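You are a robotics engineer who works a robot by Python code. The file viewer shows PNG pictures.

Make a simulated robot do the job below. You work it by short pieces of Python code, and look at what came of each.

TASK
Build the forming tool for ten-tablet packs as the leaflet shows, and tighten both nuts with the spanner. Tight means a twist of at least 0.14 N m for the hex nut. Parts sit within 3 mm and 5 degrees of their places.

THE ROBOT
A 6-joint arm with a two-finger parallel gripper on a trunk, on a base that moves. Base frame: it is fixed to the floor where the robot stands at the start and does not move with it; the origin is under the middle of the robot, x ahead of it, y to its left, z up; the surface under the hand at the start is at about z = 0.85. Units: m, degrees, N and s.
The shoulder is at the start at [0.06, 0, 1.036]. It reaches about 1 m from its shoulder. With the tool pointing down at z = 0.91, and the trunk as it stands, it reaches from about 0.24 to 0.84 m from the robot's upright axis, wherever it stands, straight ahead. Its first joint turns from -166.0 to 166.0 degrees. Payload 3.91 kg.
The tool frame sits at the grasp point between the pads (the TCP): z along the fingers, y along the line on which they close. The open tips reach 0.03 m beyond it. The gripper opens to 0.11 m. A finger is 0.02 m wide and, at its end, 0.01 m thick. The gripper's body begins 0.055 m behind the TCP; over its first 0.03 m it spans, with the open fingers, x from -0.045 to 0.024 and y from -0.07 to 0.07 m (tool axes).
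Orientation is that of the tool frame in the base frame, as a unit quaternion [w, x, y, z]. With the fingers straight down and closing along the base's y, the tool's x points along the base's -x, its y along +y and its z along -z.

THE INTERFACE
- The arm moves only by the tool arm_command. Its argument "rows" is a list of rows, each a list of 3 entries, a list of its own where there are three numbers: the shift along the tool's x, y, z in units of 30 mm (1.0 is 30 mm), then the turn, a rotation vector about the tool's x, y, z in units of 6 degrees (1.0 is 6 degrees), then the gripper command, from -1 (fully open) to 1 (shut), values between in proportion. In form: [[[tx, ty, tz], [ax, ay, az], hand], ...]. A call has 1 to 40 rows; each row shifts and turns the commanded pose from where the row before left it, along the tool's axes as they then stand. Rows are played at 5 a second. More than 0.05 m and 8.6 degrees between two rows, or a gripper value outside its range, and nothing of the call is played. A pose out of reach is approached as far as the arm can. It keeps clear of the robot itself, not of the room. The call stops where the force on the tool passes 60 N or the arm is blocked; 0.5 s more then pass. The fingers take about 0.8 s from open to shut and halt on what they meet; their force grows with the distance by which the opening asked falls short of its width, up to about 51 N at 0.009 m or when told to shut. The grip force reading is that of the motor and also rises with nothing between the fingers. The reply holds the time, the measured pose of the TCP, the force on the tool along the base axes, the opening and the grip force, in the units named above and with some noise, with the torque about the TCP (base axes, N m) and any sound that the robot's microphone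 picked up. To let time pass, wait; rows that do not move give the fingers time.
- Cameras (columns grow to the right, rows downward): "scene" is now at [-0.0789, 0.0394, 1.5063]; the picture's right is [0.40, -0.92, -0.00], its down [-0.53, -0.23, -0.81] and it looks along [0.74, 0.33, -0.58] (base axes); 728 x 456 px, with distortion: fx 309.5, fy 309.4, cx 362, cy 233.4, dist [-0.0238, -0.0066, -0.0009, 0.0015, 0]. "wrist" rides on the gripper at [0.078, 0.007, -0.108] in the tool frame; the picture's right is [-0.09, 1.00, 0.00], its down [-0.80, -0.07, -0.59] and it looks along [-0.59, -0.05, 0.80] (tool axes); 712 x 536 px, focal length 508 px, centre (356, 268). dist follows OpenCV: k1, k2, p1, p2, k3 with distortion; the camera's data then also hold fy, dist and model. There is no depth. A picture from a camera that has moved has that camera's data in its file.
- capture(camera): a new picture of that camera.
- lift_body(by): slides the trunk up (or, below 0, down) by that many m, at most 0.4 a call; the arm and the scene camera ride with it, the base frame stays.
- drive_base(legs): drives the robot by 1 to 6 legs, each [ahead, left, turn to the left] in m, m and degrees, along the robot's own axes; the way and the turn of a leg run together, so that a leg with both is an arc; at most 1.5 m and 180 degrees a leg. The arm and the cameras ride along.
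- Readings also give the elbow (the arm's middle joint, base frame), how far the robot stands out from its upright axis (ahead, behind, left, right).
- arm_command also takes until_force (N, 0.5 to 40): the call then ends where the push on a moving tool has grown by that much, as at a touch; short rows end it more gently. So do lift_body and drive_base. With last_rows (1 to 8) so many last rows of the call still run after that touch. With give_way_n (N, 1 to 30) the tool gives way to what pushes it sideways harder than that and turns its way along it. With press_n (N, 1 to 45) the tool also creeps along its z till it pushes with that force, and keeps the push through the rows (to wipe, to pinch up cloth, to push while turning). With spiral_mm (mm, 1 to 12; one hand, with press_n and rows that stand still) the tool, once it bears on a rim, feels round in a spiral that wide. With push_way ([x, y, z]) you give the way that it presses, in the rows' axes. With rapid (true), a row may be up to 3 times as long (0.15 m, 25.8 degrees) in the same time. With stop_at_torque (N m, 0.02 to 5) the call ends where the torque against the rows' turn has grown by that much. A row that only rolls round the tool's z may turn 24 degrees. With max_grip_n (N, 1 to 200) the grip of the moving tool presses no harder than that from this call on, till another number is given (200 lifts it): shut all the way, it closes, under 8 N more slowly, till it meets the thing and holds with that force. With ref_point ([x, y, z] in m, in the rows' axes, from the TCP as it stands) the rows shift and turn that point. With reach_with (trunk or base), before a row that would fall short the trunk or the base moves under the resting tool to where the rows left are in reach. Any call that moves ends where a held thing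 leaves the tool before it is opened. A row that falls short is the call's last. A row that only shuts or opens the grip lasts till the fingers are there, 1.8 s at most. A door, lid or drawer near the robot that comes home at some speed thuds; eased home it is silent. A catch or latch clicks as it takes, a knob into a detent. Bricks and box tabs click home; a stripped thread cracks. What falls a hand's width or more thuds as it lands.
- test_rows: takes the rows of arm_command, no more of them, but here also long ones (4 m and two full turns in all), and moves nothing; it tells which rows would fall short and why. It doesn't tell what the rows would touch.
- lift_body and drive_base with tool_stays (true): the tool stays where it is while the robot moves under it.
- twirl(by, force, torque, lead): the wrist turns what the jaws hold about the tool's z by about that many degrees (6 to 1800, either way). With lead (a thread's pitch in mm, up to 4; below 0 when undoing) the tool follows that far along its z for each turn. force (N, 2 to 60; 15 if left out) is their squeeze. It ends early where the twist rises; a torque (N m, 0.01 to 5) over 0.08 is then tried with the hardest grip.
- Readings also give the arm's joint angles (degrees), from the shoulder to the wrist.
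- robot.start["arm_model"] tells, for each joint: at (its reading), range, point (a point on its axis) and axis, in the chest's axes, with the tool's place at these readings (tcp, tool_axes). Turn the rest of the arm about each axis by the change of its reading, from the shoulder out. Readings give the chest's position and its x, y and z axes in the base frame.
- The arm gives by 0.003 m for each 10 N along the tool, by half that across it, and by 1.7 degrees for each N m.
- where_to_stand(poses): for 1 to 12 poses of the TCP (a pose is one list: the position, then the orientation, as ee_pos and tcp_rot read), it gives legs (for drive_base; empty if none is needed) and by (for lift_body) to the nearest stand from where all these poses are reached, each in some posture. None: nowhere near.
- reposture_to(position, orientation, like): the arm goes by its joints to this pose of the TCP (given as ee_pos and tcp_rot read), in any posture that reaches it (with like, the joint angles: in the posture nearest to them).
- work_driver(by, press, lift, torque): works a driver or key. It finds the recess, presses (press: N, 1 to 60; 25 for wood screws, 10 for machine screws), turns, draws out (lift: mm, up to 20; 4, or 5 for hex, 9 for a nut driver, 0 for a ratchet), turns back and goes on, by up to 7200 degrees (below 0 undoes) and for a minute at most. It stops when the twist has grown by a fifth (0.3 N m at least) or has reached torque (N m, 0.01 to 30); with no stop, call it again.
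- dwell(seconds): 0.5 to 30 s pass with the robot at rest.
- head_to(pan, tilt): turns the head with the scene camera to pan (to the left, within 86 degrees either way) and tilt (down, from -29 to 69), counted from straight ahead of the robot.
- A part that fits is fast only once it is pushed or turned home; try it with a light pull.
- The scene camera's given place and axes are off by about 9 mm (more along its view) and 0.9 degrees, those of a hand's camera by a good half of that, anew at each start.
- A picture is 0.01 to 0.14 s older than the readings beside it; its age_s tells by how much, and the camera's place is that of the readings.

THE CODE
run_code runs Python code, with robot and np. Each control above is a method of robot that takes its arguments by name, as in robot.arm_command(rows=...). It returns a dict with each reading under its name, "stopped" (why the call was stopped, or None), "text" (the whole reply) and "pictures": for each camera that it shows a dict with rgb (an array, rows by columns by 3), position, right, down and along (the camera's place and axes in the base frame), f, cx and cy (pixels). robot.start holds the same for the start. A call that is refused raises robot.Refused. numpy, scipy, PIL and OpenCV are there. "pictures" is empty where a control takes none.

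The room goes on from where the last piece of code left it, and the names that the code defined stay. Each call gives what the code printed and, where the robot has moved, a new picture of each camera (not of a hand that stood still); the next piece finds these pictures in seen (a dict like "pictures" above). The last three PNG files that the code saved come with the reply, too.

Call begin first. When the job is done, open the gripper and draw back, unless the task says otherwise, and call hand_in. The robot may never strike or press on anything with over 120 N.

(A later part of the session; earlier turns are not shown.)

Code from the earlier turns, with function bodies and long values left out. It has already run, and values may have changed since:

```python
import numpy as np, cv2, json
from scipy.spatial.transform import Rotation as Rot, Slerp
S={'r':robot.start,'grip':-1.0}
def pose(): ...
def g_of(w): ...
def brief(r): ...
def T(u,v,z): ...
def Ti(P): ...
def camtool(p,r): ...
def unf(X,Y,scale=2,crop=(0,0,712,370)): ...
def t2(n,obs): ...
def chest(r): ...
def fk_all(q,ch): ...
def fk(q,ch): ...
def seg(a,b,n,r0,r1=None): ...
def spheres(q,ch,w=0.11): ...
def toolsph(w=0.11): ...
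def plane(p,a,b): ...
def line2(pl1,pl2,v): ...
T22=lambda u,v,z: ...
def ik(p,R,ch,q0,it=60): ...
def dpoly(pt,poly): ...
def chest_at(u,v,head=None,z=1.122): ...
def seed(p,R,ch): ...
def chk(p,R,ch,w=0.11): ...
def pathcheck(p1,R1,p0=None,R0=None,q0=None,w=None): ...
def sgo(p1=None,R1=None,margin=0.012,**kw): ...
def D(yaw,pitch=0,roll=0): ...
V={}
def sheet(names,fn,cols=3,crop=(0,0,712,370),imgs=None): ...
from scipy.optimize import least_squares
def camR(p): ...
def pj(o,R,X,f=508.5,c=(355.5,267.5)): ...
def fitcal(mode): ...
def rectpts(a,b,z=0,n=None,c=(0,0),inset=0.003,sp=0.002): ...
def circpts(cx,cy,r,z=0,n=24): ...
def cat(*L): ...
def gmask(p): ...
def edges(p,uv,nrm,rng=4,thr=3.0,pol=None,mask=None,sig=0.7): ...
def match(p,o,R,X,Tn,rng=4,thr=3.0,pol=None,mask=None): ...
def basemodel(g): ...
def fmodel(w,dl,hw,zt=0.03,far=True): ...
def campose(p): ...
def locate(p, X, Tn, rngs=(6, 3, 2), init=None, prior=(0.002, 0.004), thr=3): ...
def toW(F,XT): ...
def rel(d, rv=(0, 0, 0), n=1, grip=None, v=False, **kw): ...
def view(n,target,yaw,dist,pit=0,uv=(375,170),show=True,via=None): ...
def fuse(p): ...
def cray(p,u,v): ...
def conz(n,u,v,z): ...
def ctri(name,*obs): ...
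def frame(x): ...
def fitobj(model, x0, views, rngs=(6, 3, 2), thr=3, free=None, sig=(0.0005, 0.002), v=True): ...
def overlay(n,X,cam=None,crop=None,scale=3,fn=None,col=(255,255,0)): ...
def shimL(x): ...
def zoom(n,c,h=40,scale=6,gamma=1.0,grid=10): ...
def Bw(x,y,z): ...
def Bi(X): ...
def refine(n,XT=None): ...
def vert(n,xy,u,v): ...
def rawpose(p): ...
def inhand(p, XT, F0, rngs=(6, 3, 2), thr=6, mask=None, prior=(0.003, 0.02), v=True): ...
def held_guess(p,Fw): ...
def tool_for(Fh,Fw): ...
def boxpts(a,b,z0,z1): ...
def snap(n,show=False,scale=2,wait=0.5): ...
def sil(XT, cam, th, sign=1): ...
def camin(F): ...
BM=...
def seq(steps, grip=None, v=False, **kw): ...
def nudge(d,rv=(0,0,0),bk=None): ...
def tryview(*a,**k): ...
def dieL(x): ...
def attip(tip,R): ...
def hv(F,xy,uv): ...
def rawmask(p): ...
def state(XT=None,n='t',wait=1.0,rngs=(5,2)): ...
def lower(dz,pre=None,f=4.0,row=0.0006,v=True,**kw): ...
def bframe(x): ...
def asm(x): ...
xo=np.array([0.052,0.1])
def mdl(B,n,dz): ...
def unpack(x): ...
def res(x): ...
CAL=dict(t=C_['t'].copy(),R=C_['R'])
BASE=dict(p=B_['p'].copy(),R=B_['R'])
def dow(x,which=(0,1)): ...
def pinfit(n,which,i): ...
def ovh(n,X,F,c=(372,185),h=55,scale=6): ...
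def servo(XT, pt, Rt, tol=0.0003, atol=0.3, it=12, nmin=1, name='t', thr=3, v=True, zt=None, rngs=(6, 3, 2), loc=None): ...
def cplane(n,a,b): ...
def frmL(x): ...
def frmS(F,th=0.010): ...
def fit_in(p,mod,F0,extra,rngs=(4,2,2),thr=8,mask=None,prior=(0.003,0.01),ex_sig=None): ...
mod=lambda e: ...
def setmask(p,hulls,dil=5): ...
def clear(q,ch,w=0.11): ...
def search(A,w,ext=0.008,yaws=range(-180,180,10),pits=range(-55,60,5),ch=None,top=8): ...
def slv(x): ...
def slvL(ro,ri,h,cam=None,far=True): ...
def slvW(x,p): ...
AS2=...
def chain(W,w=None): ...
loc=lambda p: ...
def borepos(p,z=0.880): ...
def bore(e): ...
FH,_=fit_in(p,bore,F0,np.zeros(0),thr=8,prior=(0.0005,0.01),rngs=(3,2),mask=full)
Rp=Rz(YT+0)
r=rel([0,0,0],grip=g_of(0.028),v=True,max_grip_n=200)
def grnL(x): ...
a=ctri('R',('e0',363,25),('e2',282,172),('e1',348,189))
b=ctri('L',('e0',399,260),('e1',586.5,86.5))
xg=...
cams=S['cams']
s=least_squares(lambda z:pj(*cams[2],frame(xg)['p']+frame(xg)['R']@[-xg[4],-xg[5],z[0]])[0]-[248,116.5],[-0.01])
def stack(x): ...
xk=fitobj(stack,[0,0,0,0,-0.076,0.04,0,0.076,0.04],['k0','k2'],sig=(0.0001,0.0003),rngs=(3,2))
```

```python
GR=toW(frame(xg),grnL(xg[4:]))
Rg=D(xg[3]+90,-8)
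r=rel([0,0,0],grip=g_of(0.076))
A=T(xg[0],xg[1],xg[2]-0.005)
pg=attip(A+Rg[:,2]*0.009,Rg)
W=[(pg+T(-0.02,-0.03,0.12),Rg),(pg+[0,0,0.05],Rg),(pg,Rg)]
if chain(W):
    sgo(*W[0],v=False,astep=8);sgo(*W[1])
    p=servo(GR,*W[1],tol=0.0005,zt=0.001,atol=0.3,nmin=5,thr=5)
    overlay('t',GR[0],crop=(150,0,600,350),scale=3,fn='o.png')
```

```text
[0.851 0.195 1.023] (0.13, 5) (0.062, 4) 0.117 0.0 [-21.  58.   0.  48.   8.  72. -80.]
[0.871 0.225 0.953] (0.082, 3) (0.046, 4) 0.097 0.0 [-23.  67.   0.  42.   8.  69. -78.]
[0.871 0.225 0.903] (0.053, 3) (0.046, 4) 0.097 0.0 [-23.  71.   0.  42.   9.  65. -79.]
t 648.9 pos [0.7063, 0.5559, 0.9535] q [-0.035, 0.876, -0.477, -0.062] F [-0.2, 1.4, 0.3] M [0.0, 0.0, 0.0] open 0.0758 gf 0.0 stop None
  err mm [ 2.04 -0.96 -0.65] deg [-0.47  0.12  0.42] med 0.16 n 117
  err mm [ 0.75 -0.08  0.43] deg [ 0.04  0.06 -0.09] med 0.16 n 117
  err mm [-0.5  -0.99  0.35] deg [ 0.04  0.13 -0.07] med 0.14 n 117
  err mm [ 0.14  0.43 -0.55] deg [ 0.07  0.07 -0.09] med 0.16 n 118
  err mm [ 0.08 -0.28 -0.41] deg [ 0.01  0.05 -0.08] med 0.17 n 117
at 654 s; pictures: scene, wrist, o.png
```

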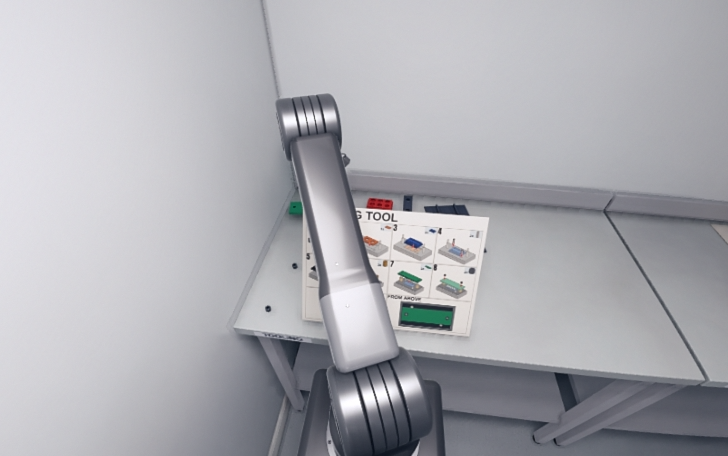

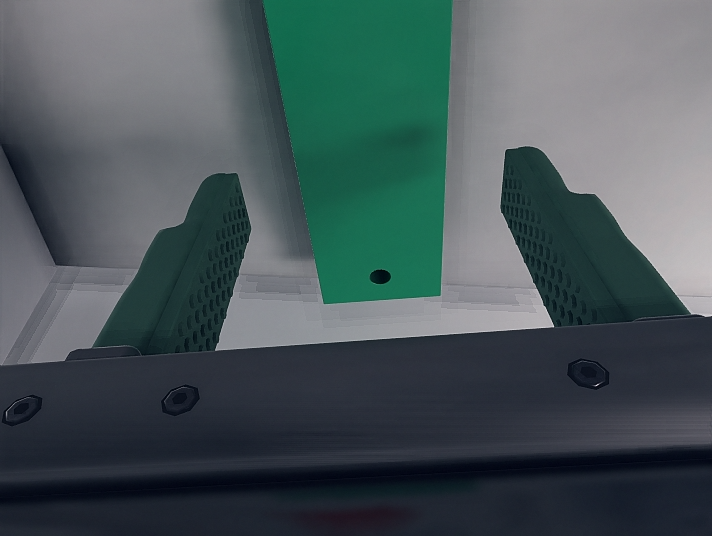

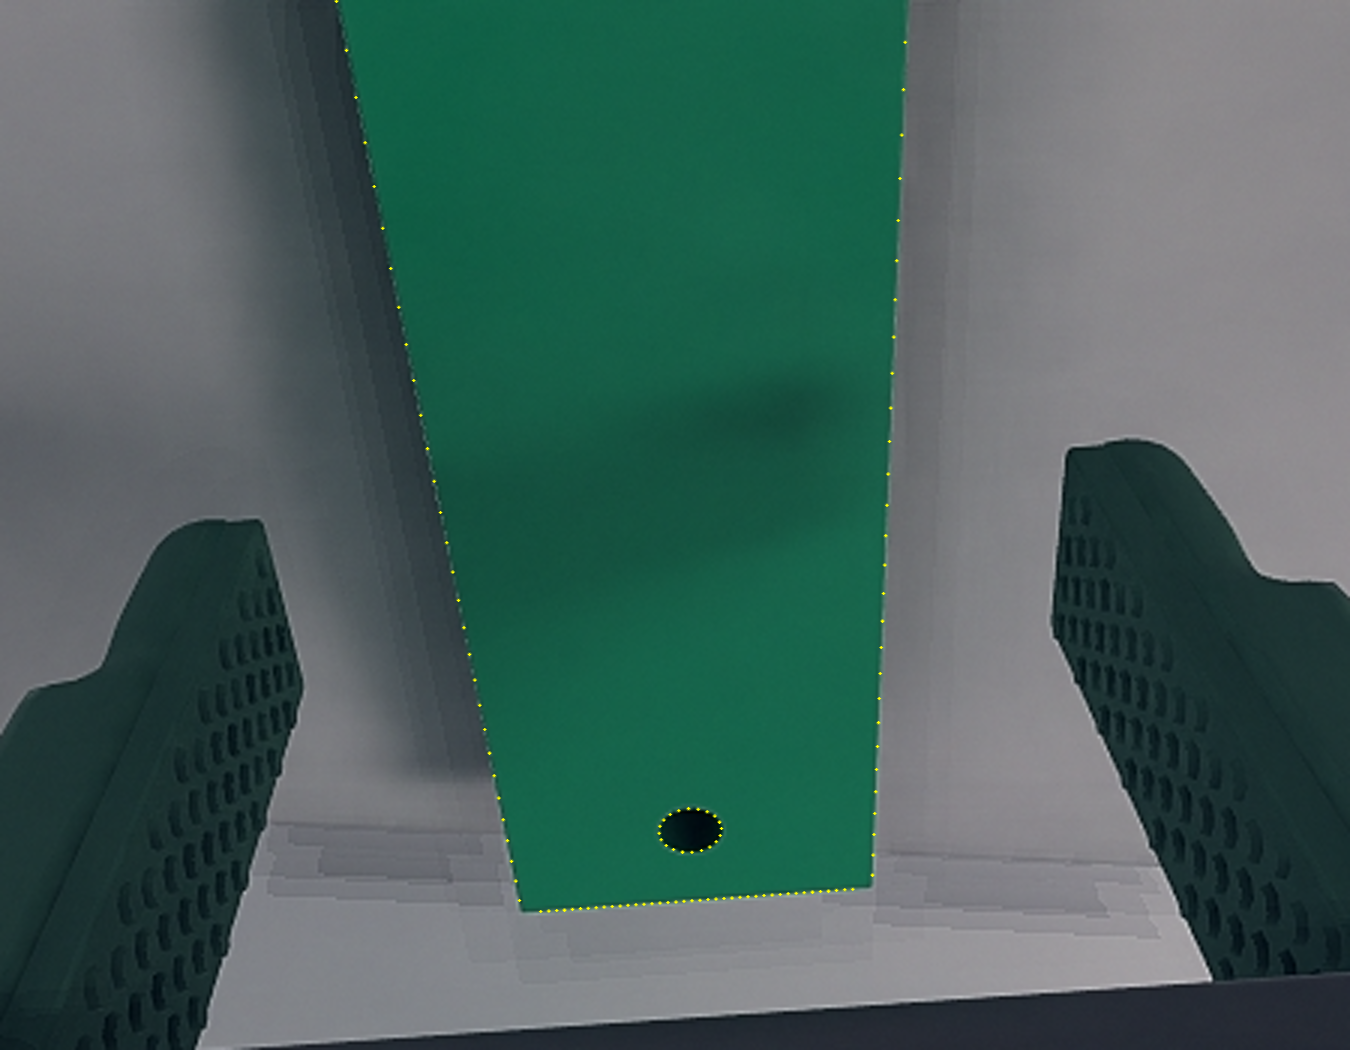

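```python
bias=[]
for i in range(4):
    seq([((0,0,0.001),(0,0,0)),((0,0,-0.001),(0,0,0))]);p=snap('t');c,x,m,k=locate(p,*GR,thr=5);bias.append(x[:3]);print(Ti(x[:3])*1000,Ti(W[1][0]-c[2])*1000)
bias=np.mean(bias,0)
r=rel([0,0,-0.05],n=8,v=True,until_force=5)
pre=snap('g_');print(Ti(pg-pre['tp']-bias)*1000)
r=rel([0,0,0],grip=1,max_grip_n=50,n=1,v=True)
p=snap('g0');brief(S['r']);print(Ti(pg-p['tp']-bias)*1000)
rel(T(0,-0.003,0.015),n=4,v=True)
p=snap('g1',wait=1.5);print(S['r']['mean force'],S['r']['moment'])
g0=dict(V['g0']);g0['tp']=0.5*(g0['tp']+bias)+0.5*pg
F0=held_guess(g0,frame(xg));print(F0['p']*1000)
FH,_=fit_in(p,lambda e:grnL(xg[4:]),F0,np.zeros(0),thr=8,prior=(0.0003,0.005))
```

```text
[-0.075   0.8458 -0.1652] [ 0.0723 -0.2676 -0.4598]
[-0.1009  0.1897  0.8467] [-0.0825  0.7709 -0.3191]
[-0.9414  0.7022 -1.0682] [-1.1118  0.7103  0.3794]
[-0.7117  0.6431 -0.1229] [-0.3023  0.8879 -0.0658]
t 660.7 pos [0.7092, 0.5575, 0.903] q [-0.032, 0.878, -0.473, -0.06] F [-0.1, -0.1, -0.3] M [0.0, 0.0, 0.01] open 0.0758 gf 0.0 stop None
[-2.1461 -1.1303 -0.1849]
t 662.5 pos [0.7094, 0.5571, 0.9031] q [-0.031, 0.878, -0.473, -0.06] F [-0.8, 1.4, 0.7] M [0.03, 0.0, 0.01] open 0.0554 gf 50.7 stop None
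t 663.0 pos [0.7095, 0.557, 0.9031] q [-0.031, 0.878, -0.473, -0.06] F [-0.9, -0.6, -0.3] M [0.07, 0.02, 0.05] open 0.0554 gf 50.3 stop None
[-2.3156 -0.6741 -0.0842]
t 664.2 pos [0.7098, 0.5541, 0.9183] q [-0.03, 0.878, -0.474, -0.06] F [0.0, 0.2, -3.0] M [0.03, -0.04, -0.02] open 0.0554 gf 50.8 stop None
[-0.11, 0.07, -2.75] [-0.01, 0.0, 0.03]
[-0.6377  1.1578 16.1029]
in hand [-0.64  0.02 16.1 ] rot [ 0.01  0.09 -0.15] extra [] med 0.09 n 35
at 666 s; pictures: scene, wrist
```

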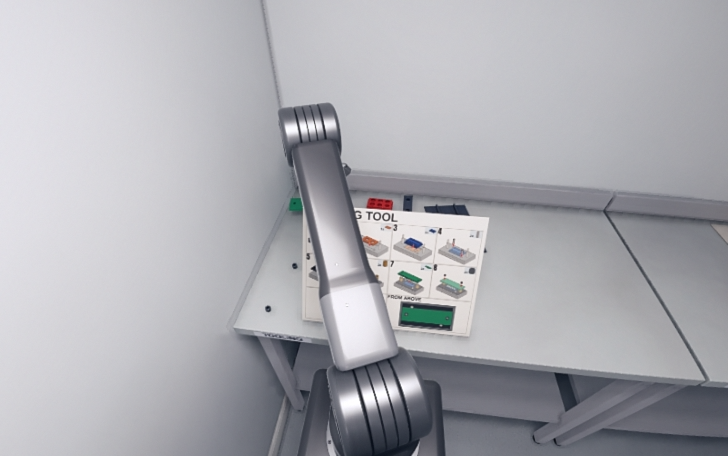

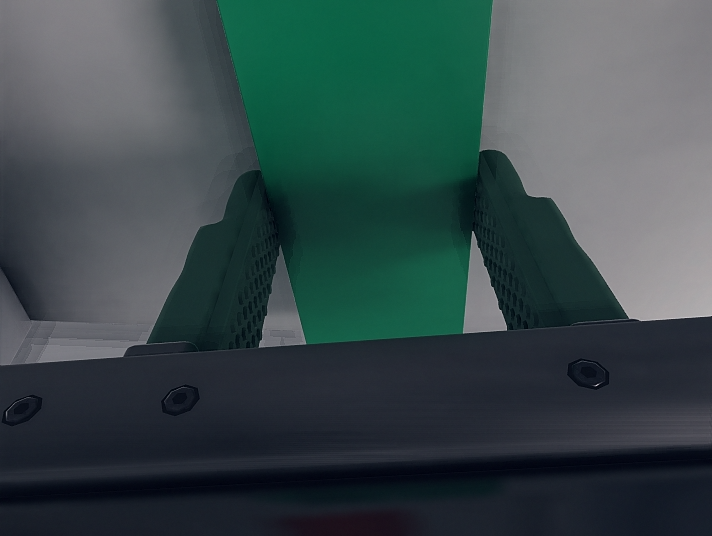

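```python
FH['p'][0]+=0.0002
HELD=[boxpts(0.028,0.092,-0.01,0)@FH['R'].T+FH['p']]
AS3=cat(toW(bframe([-0.0005,0.0002,0.0096,0.05]),rectpts(0.044,0.092,sp=0.002,inset=0.001)),toW(BASE,rectpts(*xo,sp=0.002,inset=0.001)))
p0_,_=pose();sgo(p0_+T(0,-0.02,0.11),v=False,step=0.02)
pt,Rt=tool_for(FH,dict(p=Bw(0,0,0.13),R=BASE['R']));sgo(pt,Rt,step=0.02)
pt,Rt=tool_for(FH,dict(p=Bw(0,0,0.078),R=BASE['R']));sgo(pt,Rt,step=0.012)
p=snap('t');c,x,m,k=locate(p,*AS3,rngs=(5,3,2),prior=(0.001,0.002));print(Ti(x[:3])*1000,np.degrees(x[3:]),m,k)
p['tp'],p['tR']=c[2],c[3];print(Bi(p['tp']+p['tR']@FH['p'])*1000)
overlay('t',AS3[0],crop=(100,0,620,370),scale=3,fn='o.png')
```

```text
t 670.0 pos [0.6763, 0.3255, 1.0266] q [-0.038, 0.834, -0.548, -0.057] F [-0.1, 0.1, -3.7] M [-0.02, 0.0, 0.03] open 0.0554 gf 50.7 stop None
t 671.4 pos [0.6734, 0.327, 0.9733] q [-0.037, 0.832, -0.55, -0.057] F [0.3, -0.1, -3.5] M [-0.04, -0.08, -0.02] open 0.0554 gf 51.2 stop None
[-0.0405  0.3035  0.8332] [ 0.0125  0.0096 -0.0069] 0.0638627602827764 62
[-1.3019  0.0574 79.3679]
at 672 s; pictures: scene, wrist, o.png
```

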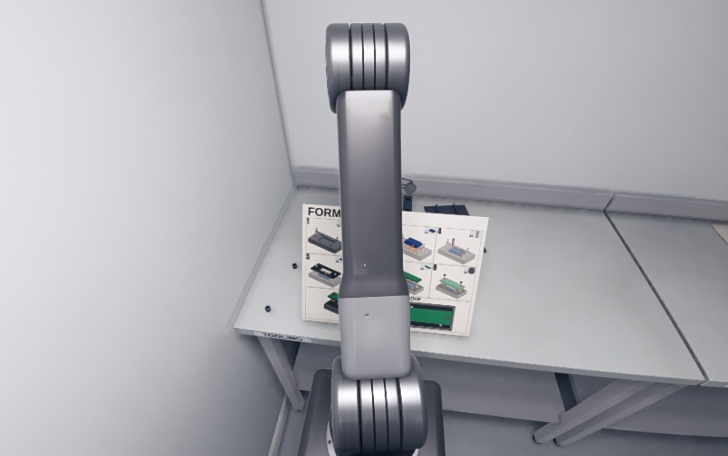

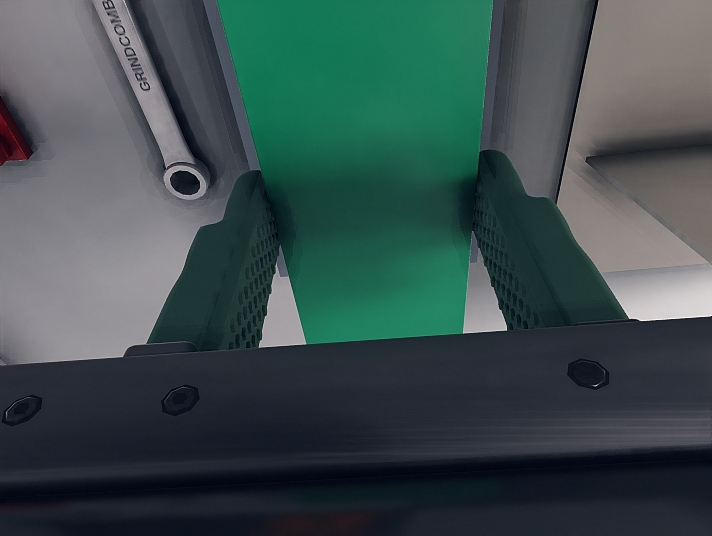

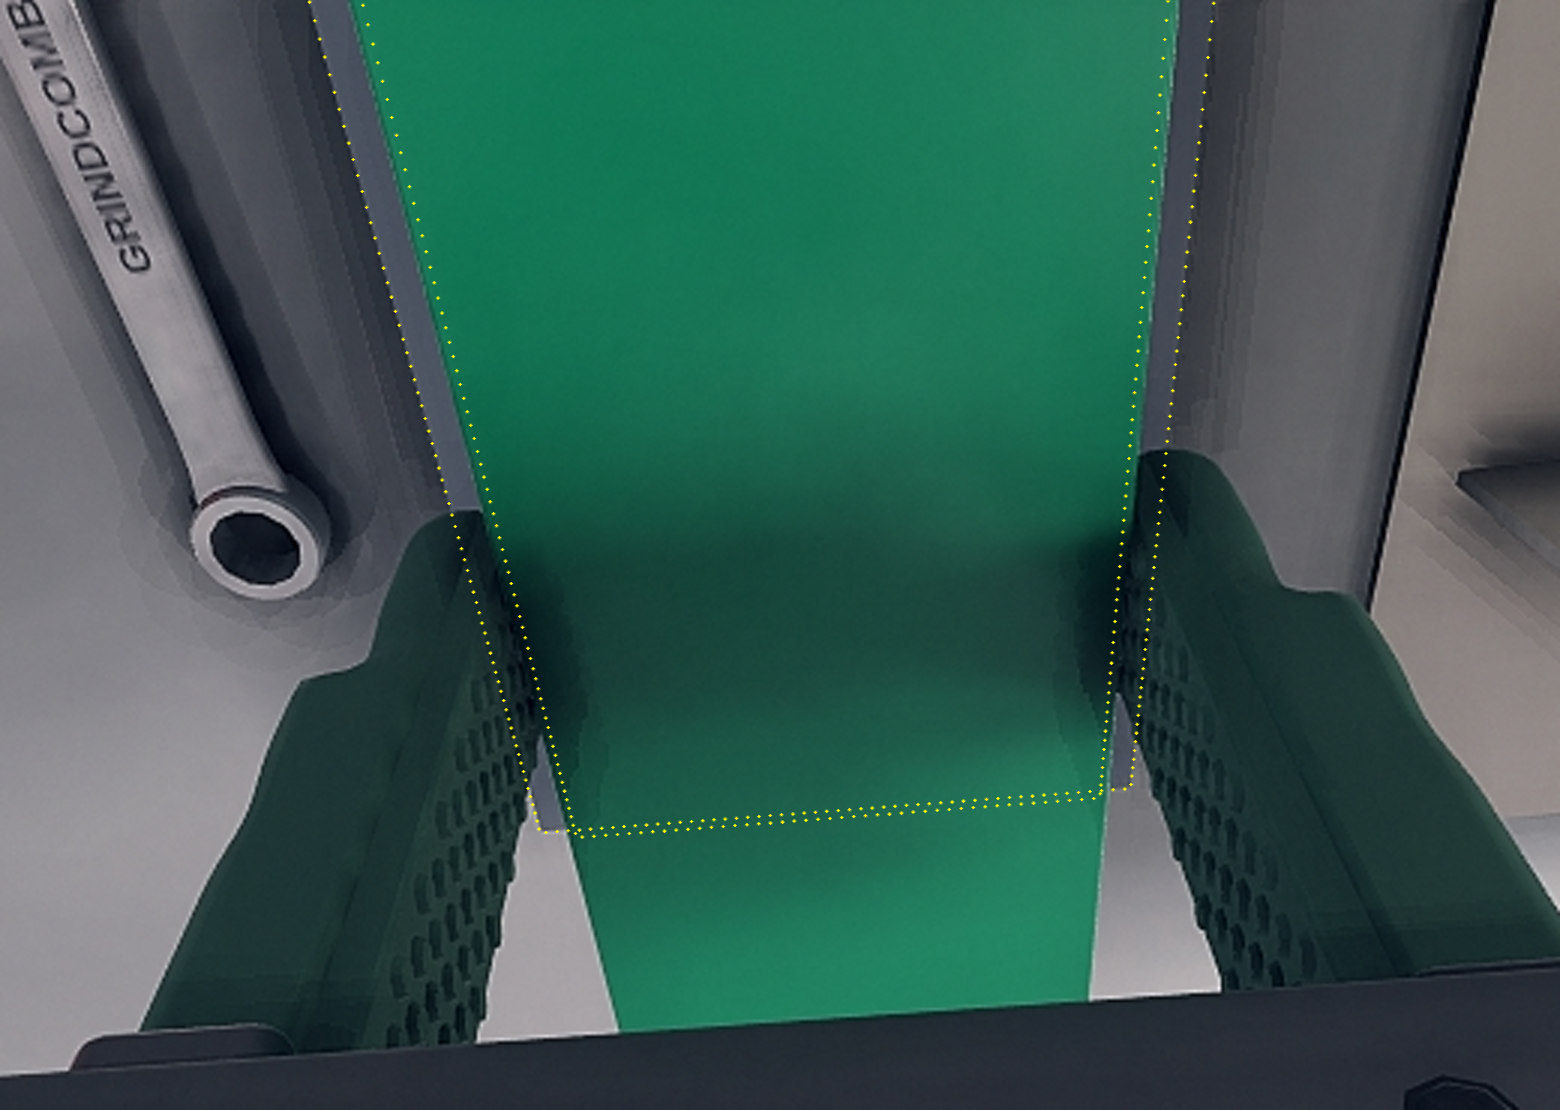

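```python
AS3=toW(BASE,rectpts(*xo,sp=0.0015,inset=0.001))
loc=lambda p:locate(p,*AS3,rngs=(5,3,2),prior=(0.0015,0.003))
pt,Rt=tool_for(FH,dict(p=Bw(0,0,0.0735),R=BASE['R']))
p=servo(None,pt,Rt,tol=0.0005,zt=0.001,atol=0.25,nmin=5,loc=loc,it=14)
if p['ok']:
    r=lower(0.014,f=5,row=0.0006);e=state(AS3)
    print(S['r']['moment'])
```

```text
err mm [ 1.42 -0.19 -5.93] deg [-0.02  0.21 -0.02] med 0.03 n 83
  err mm [ 1.04  2.04 -2.81] deg [-0.03  0.17 -0.03] med 0.06 n 82
  err mm [-1.25 -4.31  4.93] deg [-0.03  0.16  0.01] med 0.04 n 74
  err mm [ 0.07  3.95 -5.16] deg [-0.08  0.16 -0.01] med 0.05 n 77
  err mm [-0.97 -4.05  5.16] deg [-0.03  0.11  0.01] med 0.06 n 74
  err mm [ 0.71  0.53 -2.06] deg [-0.01  0.22 -0.  ] med 0.04 n 82
  err mm [ 0.71  0.65 -0.56] deg [-0.05  0.17  0.03] med 0.05 n 83
  err mm [-0.62 -1.09  3.09] deg [0.03 0.18 0.04] med 0.05 n 76
  err mm [ 0.85  1.76 -2.31] deg [-0.05  0.14 -0.02] med 0.04 n 85
  err mm [ 0.92  2.59 -3.4 ] deg [ 0.    0.18 -0.01] med 0.06 n 84
  err mm [-1.67 -4.43  5.23] deg [-0.03  0.19  0.01] med 0.06 n 76
  err mm [-1.07 -0.33  1.21] deg [-0.07  0.18  0.02] med 0.07 n 78
  err mm [ 0.39  2.15 -2.12] deg [0.   0.18 0.03] med 0.06 n 85
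  err mm [ 0.68  0.63 -0.37] deg [0.14 0.18 0.13] med 0.14 n 81
at 687 s; pictures: scene, wrist
```

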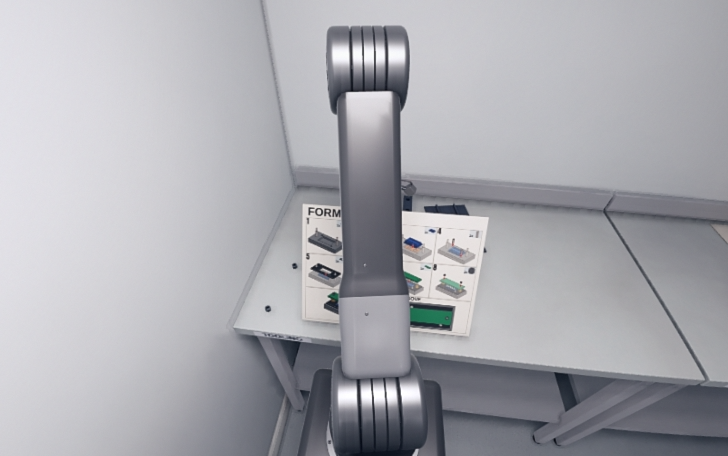

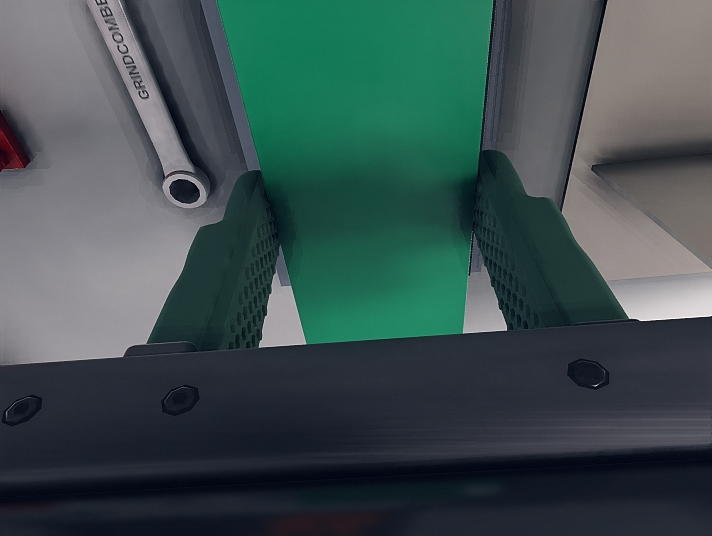

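```python
def locate2(p,X,Tn,rngs=(5,3,2),thr=3,sp=0.0005,sr=0.0013,se=0.3,groups=6):
    Rt0=p['tR'];x=np.zeros(6)
    def cam(x):
        Rt=Rot.from_rotvec(x[3:]).as_matrix()@Rt0;pt=p['tp']+x[:3];return pt+Rt@CAL['t'],Rt@CAL['R'],pt,Rt
    for rng in rngs:
        e,nr,ok=match(p,*cam(x)[:2],X,Tn,rng,thr);w=np.sqrt(groups/max(ok.sum(),1))/se
        def res(x):
            d=((pj(*cam(x)[:2],X)-e)*nr).sum(1)[ok];d=np.sign(d)*np.sqrt(2*0.5**2*(np.sqrt(1+(d/0.5)**2)-1))
            return np.r_[d*w,x[:3]/sp,x[3:]/sr]
        s=least_squares(res,x,x_scale=0.001);x=s.x
    return cam(x),x,np.median(abs(((pj(*cam(x)[:2],X)-e)*nr).sum(1)[ok])),ok.sum()
p=snap('t',wait=1.5);print(S['r']['mean force'],S['r']['moment'],S['r']['opening'])
F1,_=fit_in(p,lambda e:grnL(xg[4:]),FH,np.zeros(0),thr=8,prior=(0.0003,0.005),mask=rawmask(p))
loc=lambda p:locate2(p,*AS3)
pt,Rt=tool_for(FH,dict(p=Bw(0,0,0.0745),R=BASE['R']))
p=servo(None,pt,Rt,tol=0.0005,zt=0.001,atol=0.25,nmin=6,loc=loc,it=14)
overlay('t',AS3[0],crop=(100,0,620,370),scale=3,fn='o.png')
```

```text
[-0.11, -0.18, -2.83] [0.0, 0.03, -0.03] 0.0554
in hand [-0.46  0.06 15.92] rot [0.01 0.26 0.05] extra [] med 0.05 n 35
  err mm [0.76 1.17 0.1 ] deg [0.01 0.14 0.01] med 0.1 n 78
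  err mm [-0.12 -0.13  0.02] deg [-0.    0.14 -0.07] med 0.17 n 70
  err mm [ 1.6  -1.57  0.6 ] deg [-0.03  0.16 -0.03] med 0.08 n 83
  err mm [ 0.54 -0.51 -0.51] deg [ 0.04  0.11 -0.01] med 0.13 n 75
  err mm [ 0.56 -0.48 -0.52] deg [ 0.04  0.11 -0.01] med 0.11 n 71
  err mm [ 0.67  0.46 -1.18] deg [-0.01  0.19 -0.03] med 0.16 n 72
  err mm [ 0.65 -0.02 -0.81] deg [ 0.02  0.15 -0.03] med 0.15 n 72
  err mm [-0.32 -0.31 -0.45] deg [ 0.01  0.13 -0.04] med 0.13 n 71
at 697 s; pictures: scene, wrist, o.png
```

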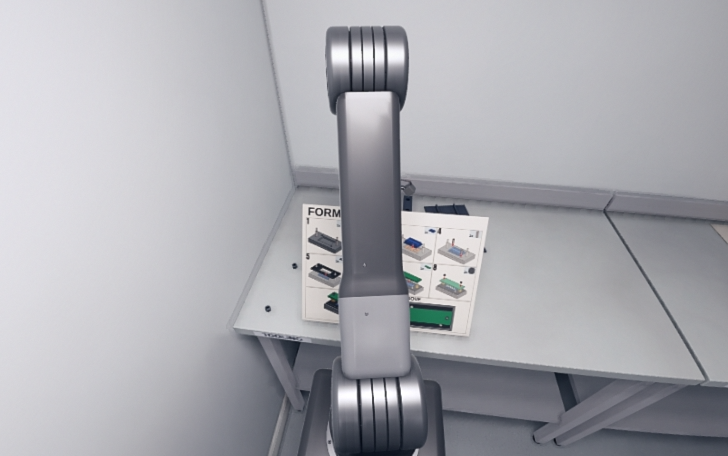

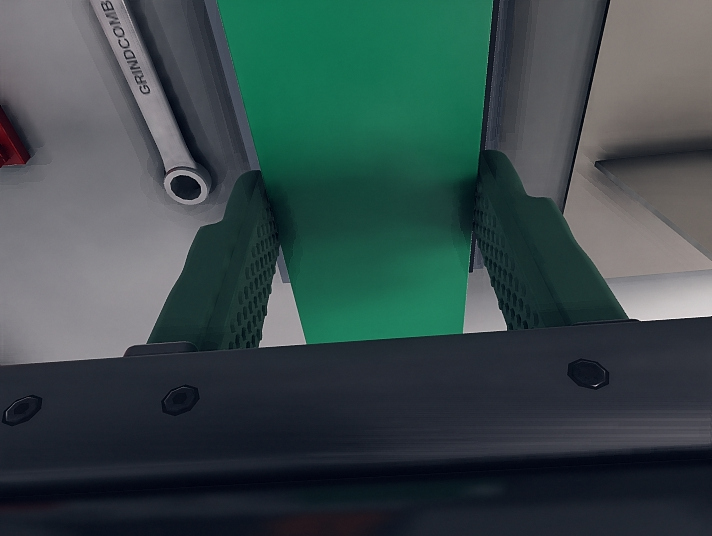

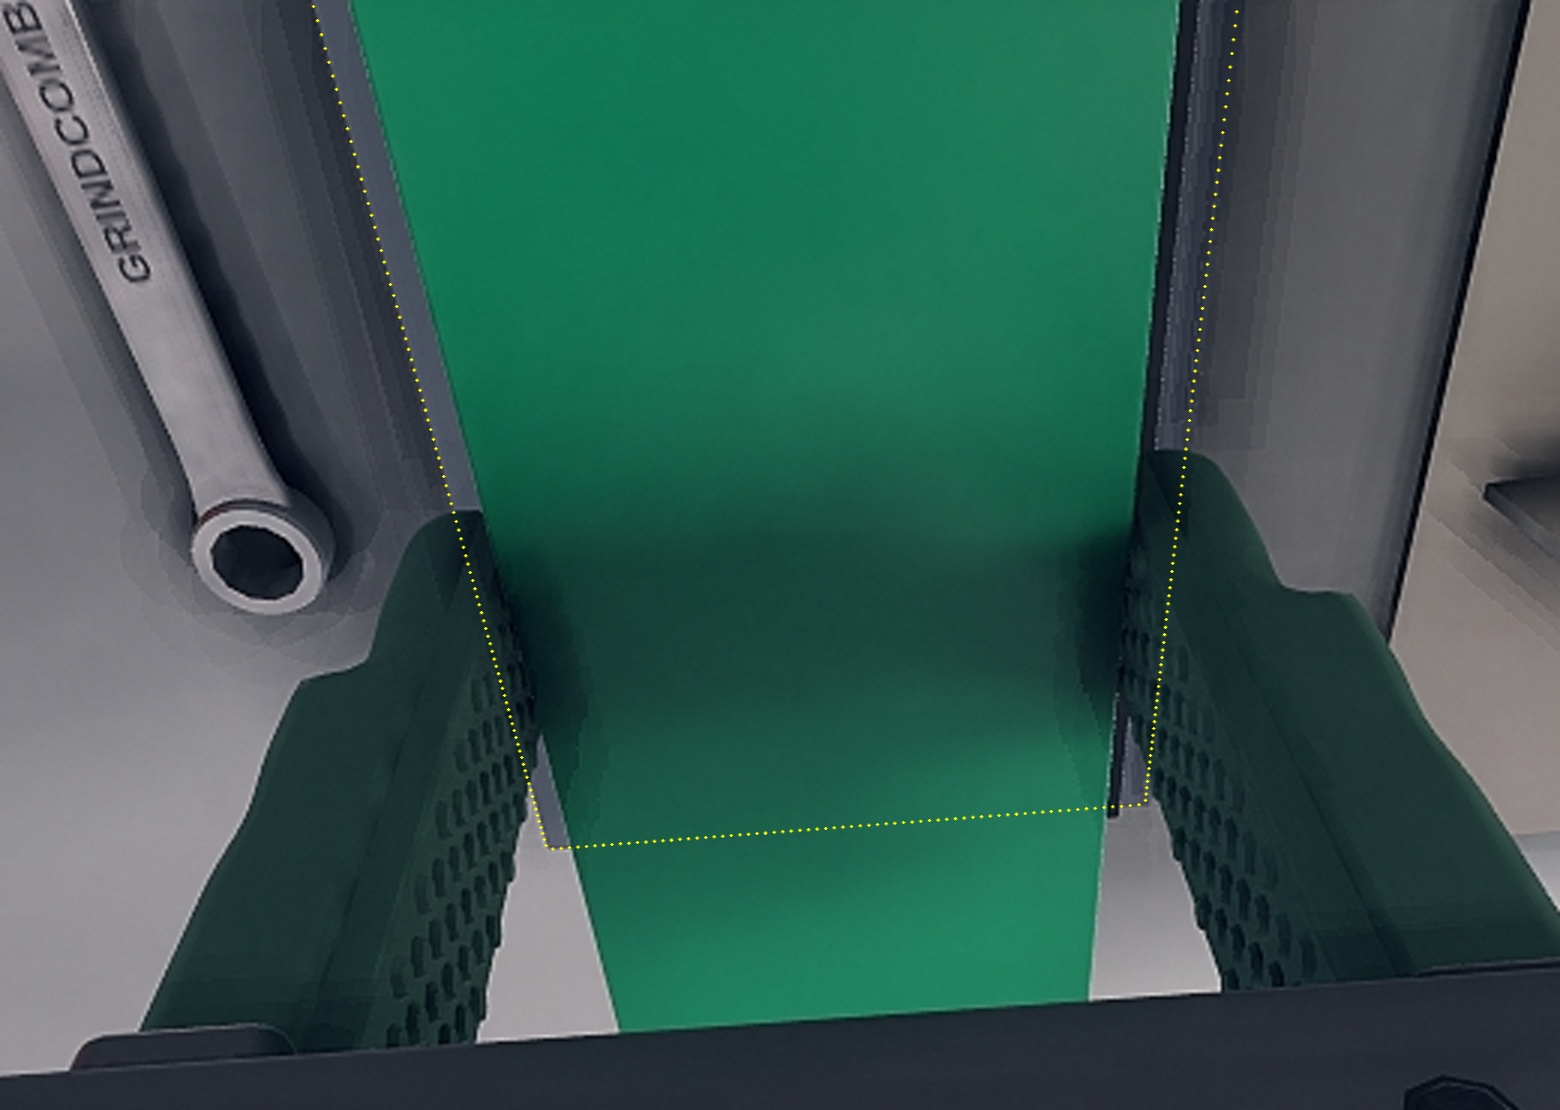

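```python
def state(XT=None,n='t',wait=1.0,rngs=(5,2)):
    p=snap(n,wait=wait);c,x,m,k=locate2(p,*(XT or BM),rngs=rngs);p['tp'],p['tR']=c[2],c[3]
    e=Bi(p['tp']+p['tR']@FH['p']);Rr=BASE['R'].T@p['tR']@FH['R']
    print('part at mm',np.round(e*1000,2),'tilt',np.round(np.degrees(Rr[:2,2]),2),'yaw',round(np.degrees(np.arctan2(Rr[1,0],Rr[0,0])),2),'F',np.round(BASE['R'].T@np.array(S['r']['mean force']),1),'med',round(m,2),k)
    return e
r=lower(0.016,f=5,row=0.0006);e=state(AS3)
if not r['stopped']:
    r=lower(0.014,f=6,row=0.0006);e=state(AS3)
print(S['r']['moment'])
```

```text
t 702.2 pos [0.6748, 0.3276, 0.952] q [-0.037, 0.832, -0.55, -0.057] F [-0.7, 1.6, -1.7] M [0.01, 0.02, 0.02] open 0.0554 gf 50.2 stop None
part at mm [ 0.93 -0.83 56.28] tilt [-0.13 -0.02] yaw -0.01 F [-0.1  1.7 -2.2] med 0.05 65
t 706.3 pos [0.6742, 0.3288, 0.9461] q [-0.036, 0.832, -0.55, -0.058] F [0.2, 0.0, -1.0] M [0.12, 0.05, 0.02] open 0.0554 gf 50.8 stop stopped in row 13: the force on the tool changed by as much as was asked; the commanded pose now lies on the row's line, as far along as the tool got
part at mm [ 0.66  0.07 50.21] tilt [-0.01 -0.04] yaw 0.06 F [ 0.1 -0.2 -0.6] med 0.09 71
[-0.08, -0.07, 0.02]
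at 707 s; pictures: scene, wrist
```

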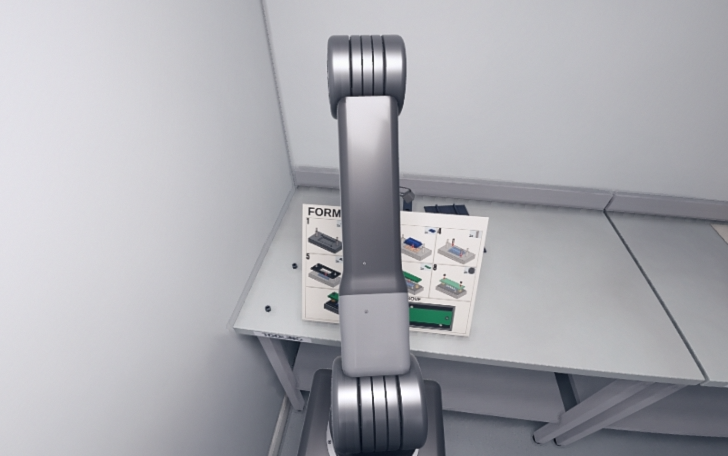

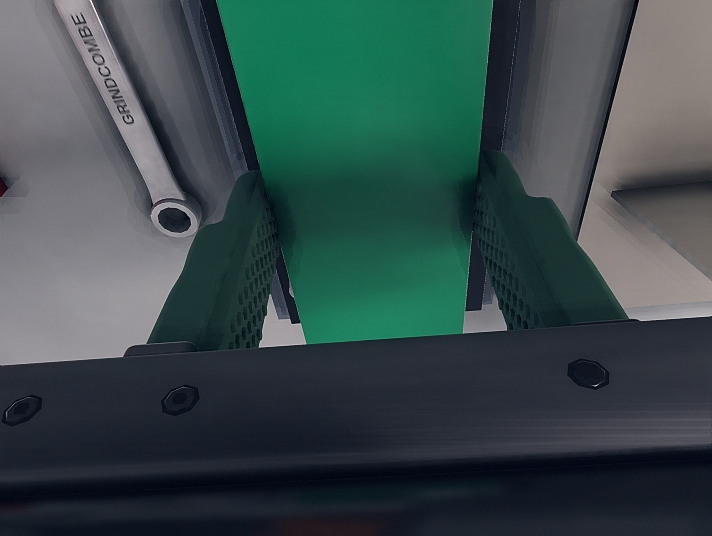

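```python
r=rel([0,0,0],grip=g_of(0.068),v=True,max_grip_n=200);HELD=[]
rel([0,0,0.07],n=5,v=True)
sgo(Bw(0.01,0,0.17),D(90),grip=-1,v=False)
view('k0',(0.749,0.032,0.93),95,0.30,show=False)
view('k1',(0.749,0.032,0.91),170,0.28,pit=-30,show=False)
sgo(Bw(0.03,0,0.17),D(80),v=False,astep=8)
view('k2',(0.749,0.032,0.93),10,0.27,pit=12,show=False)
view('k3',(0.749,0.032,0.93),-90,0.30,show=False)
sheet(['k0','k1','k2','k3'],'sheet.png',2)
```

```text
t 708.0 pos [0.6741, 0.3289, 0.9465] q [-0.036, 0.832, -0.551, -0.057] F [0.2, 0.0, -0.5] M [-0.04, 0.03, 0.0] open 0.0685 gf 0.0 stop None
t 709.5 pos [0.6758, 0.3276, 1.0175] q [-0.036, 0.832, -0.551, -0.057] F [-0.1, 0.6, 0.9] M [0.0, 0.0, -0.01] open 0.0685 gf 0.0 stop None
k0 [ 0.7599 -0.0169  1.0907] [-7.2, 39.0, 0.0, 73.6, -0.1, 67.6, -87.0]
k1 [0.8572 0.0191 1.0108] [-6.3, 71.8, 0.0, 25.5, 9.2, 111.1, -161.9]
k2 [0.7399 0.025  1.0687] [-11.6, 43.5, 0.0, 70.2, 0.8, 78.3, 2.3]
k3 [0.7405 0.0834 1.0901] [-18.0, 37.9, 0.0, 75.3, -0.1, 66.7, 108.5]
at 724 s; pictures: scene, wrist, sheet.png
```

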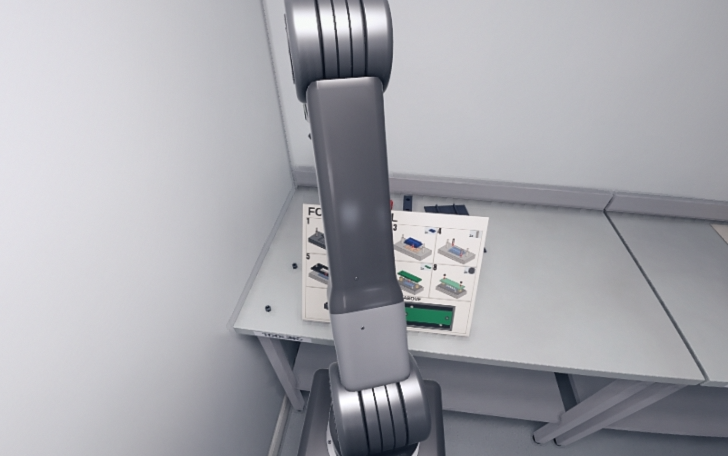

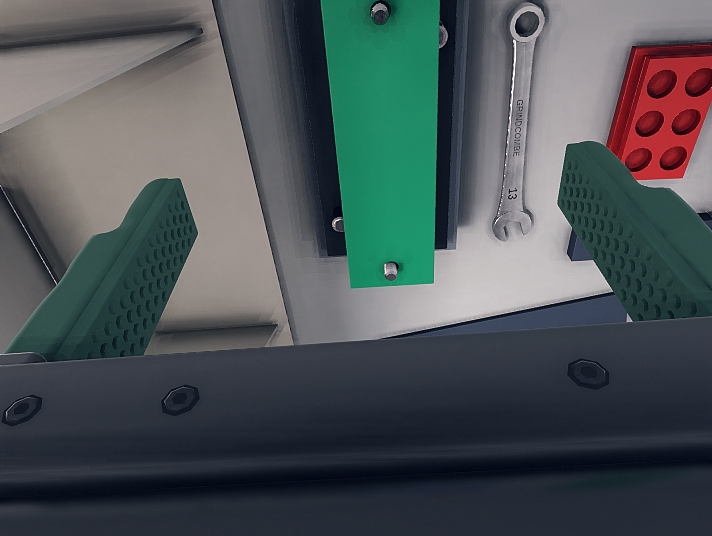

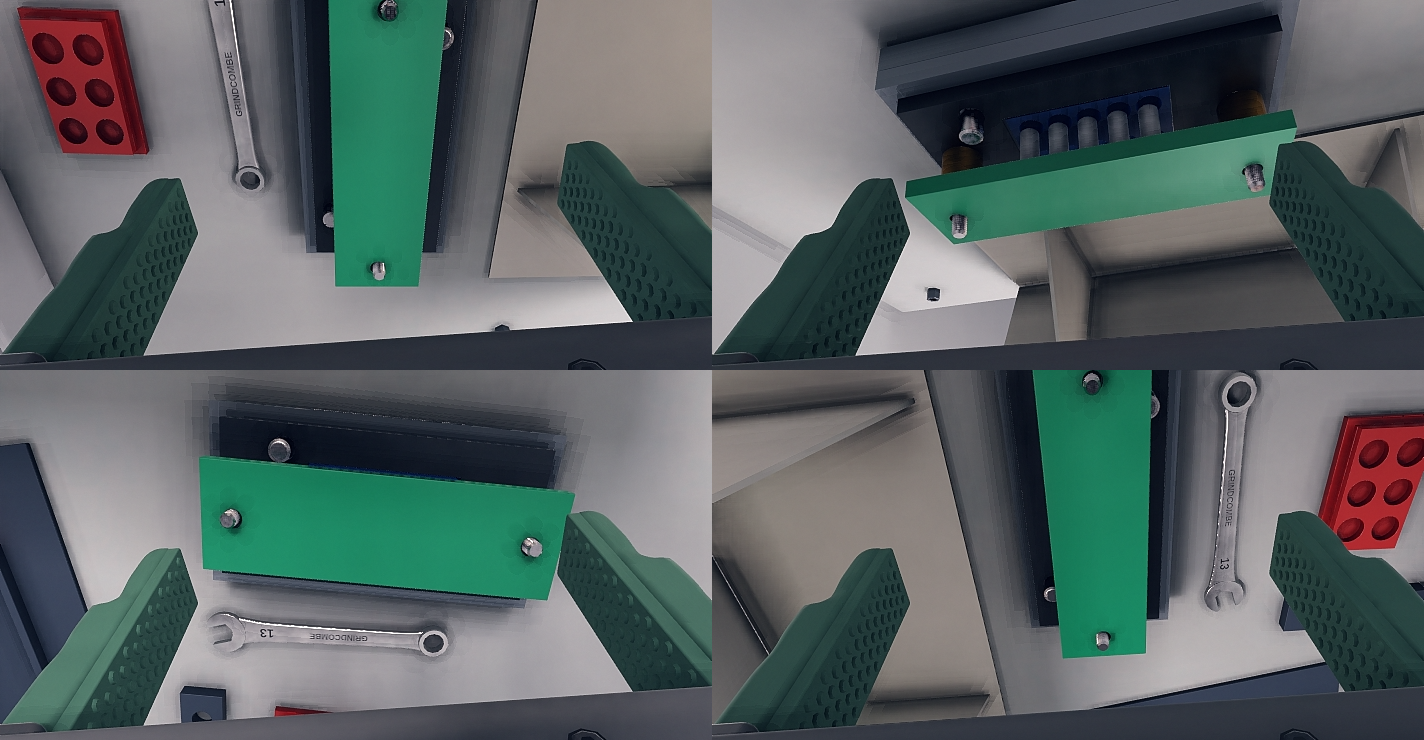

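```python
def top(x): return toW(bframe(x),rectpts(xg[4],xg[5],n=50))
def asm4(x): return cat(top(x),toW(BASE,cat(circpts(0,-0.076,x[4],x[5],n=16),circpts(0,0.076,x[4],x[5],n=16))))
xt=fitobj(lambda x:top(x),[0.0005,0,0.0497,0],['k0','k2','k3'],thr=8,rngs=(4,2));print(xt*1000)
for n in ('k0','k1','k2','k3'): refine(n,top(xt))
print(Bi(T(*ctri('stud R',('k0',388,12),('k2',229,148.5),('k3',391,275))))*1000,Bi(T(*ctri('stud L',('k0',378.5,274),('k2',535,177.5),('k3',379.5,15))))*1000)
sheet(None,'sheet.png',3,imgs=[zoom('k0',(388,25),25,10),zoom('k0',(378,270),25,10),zoom('k2',(230,148),25,10),zoom('k2',(532,177),25,10),zoom('k3',(391,271),25,10),zoom('k3',(379,25),25,10),zoom('v0',(90,25),25,10,0.7),zoom('v0',(326,303),25,10,0.7),zoom('b0',(570,106),25,10,0.7)])
```

```text
fit [0.0002 0.0008 0.0519 0.0394] med 0.135 n [144, 134, 143] shift mm [[-1.1, 1.0, -1.1], [0.4, -0.0, 1.1], [0.1, -0.7, -0.0]]
[ 0.1565  0.836  51.9253 39.3608]
stud R [ 0.7476 -0.0429  0.9408] [(1.8, -0.6), (-0.2, 2.2), (-0.4, -0.6)]
stud L [0.7491 0.1077 0.9407] [(0.8, 0.1), (-1.2, 1.3), (-0.5, -0.9)]
[ -0.4115 -74.7101  60.8498] [-0.7976 75.9219 60.6946]
at 724 s; pictures: sheet.png
```

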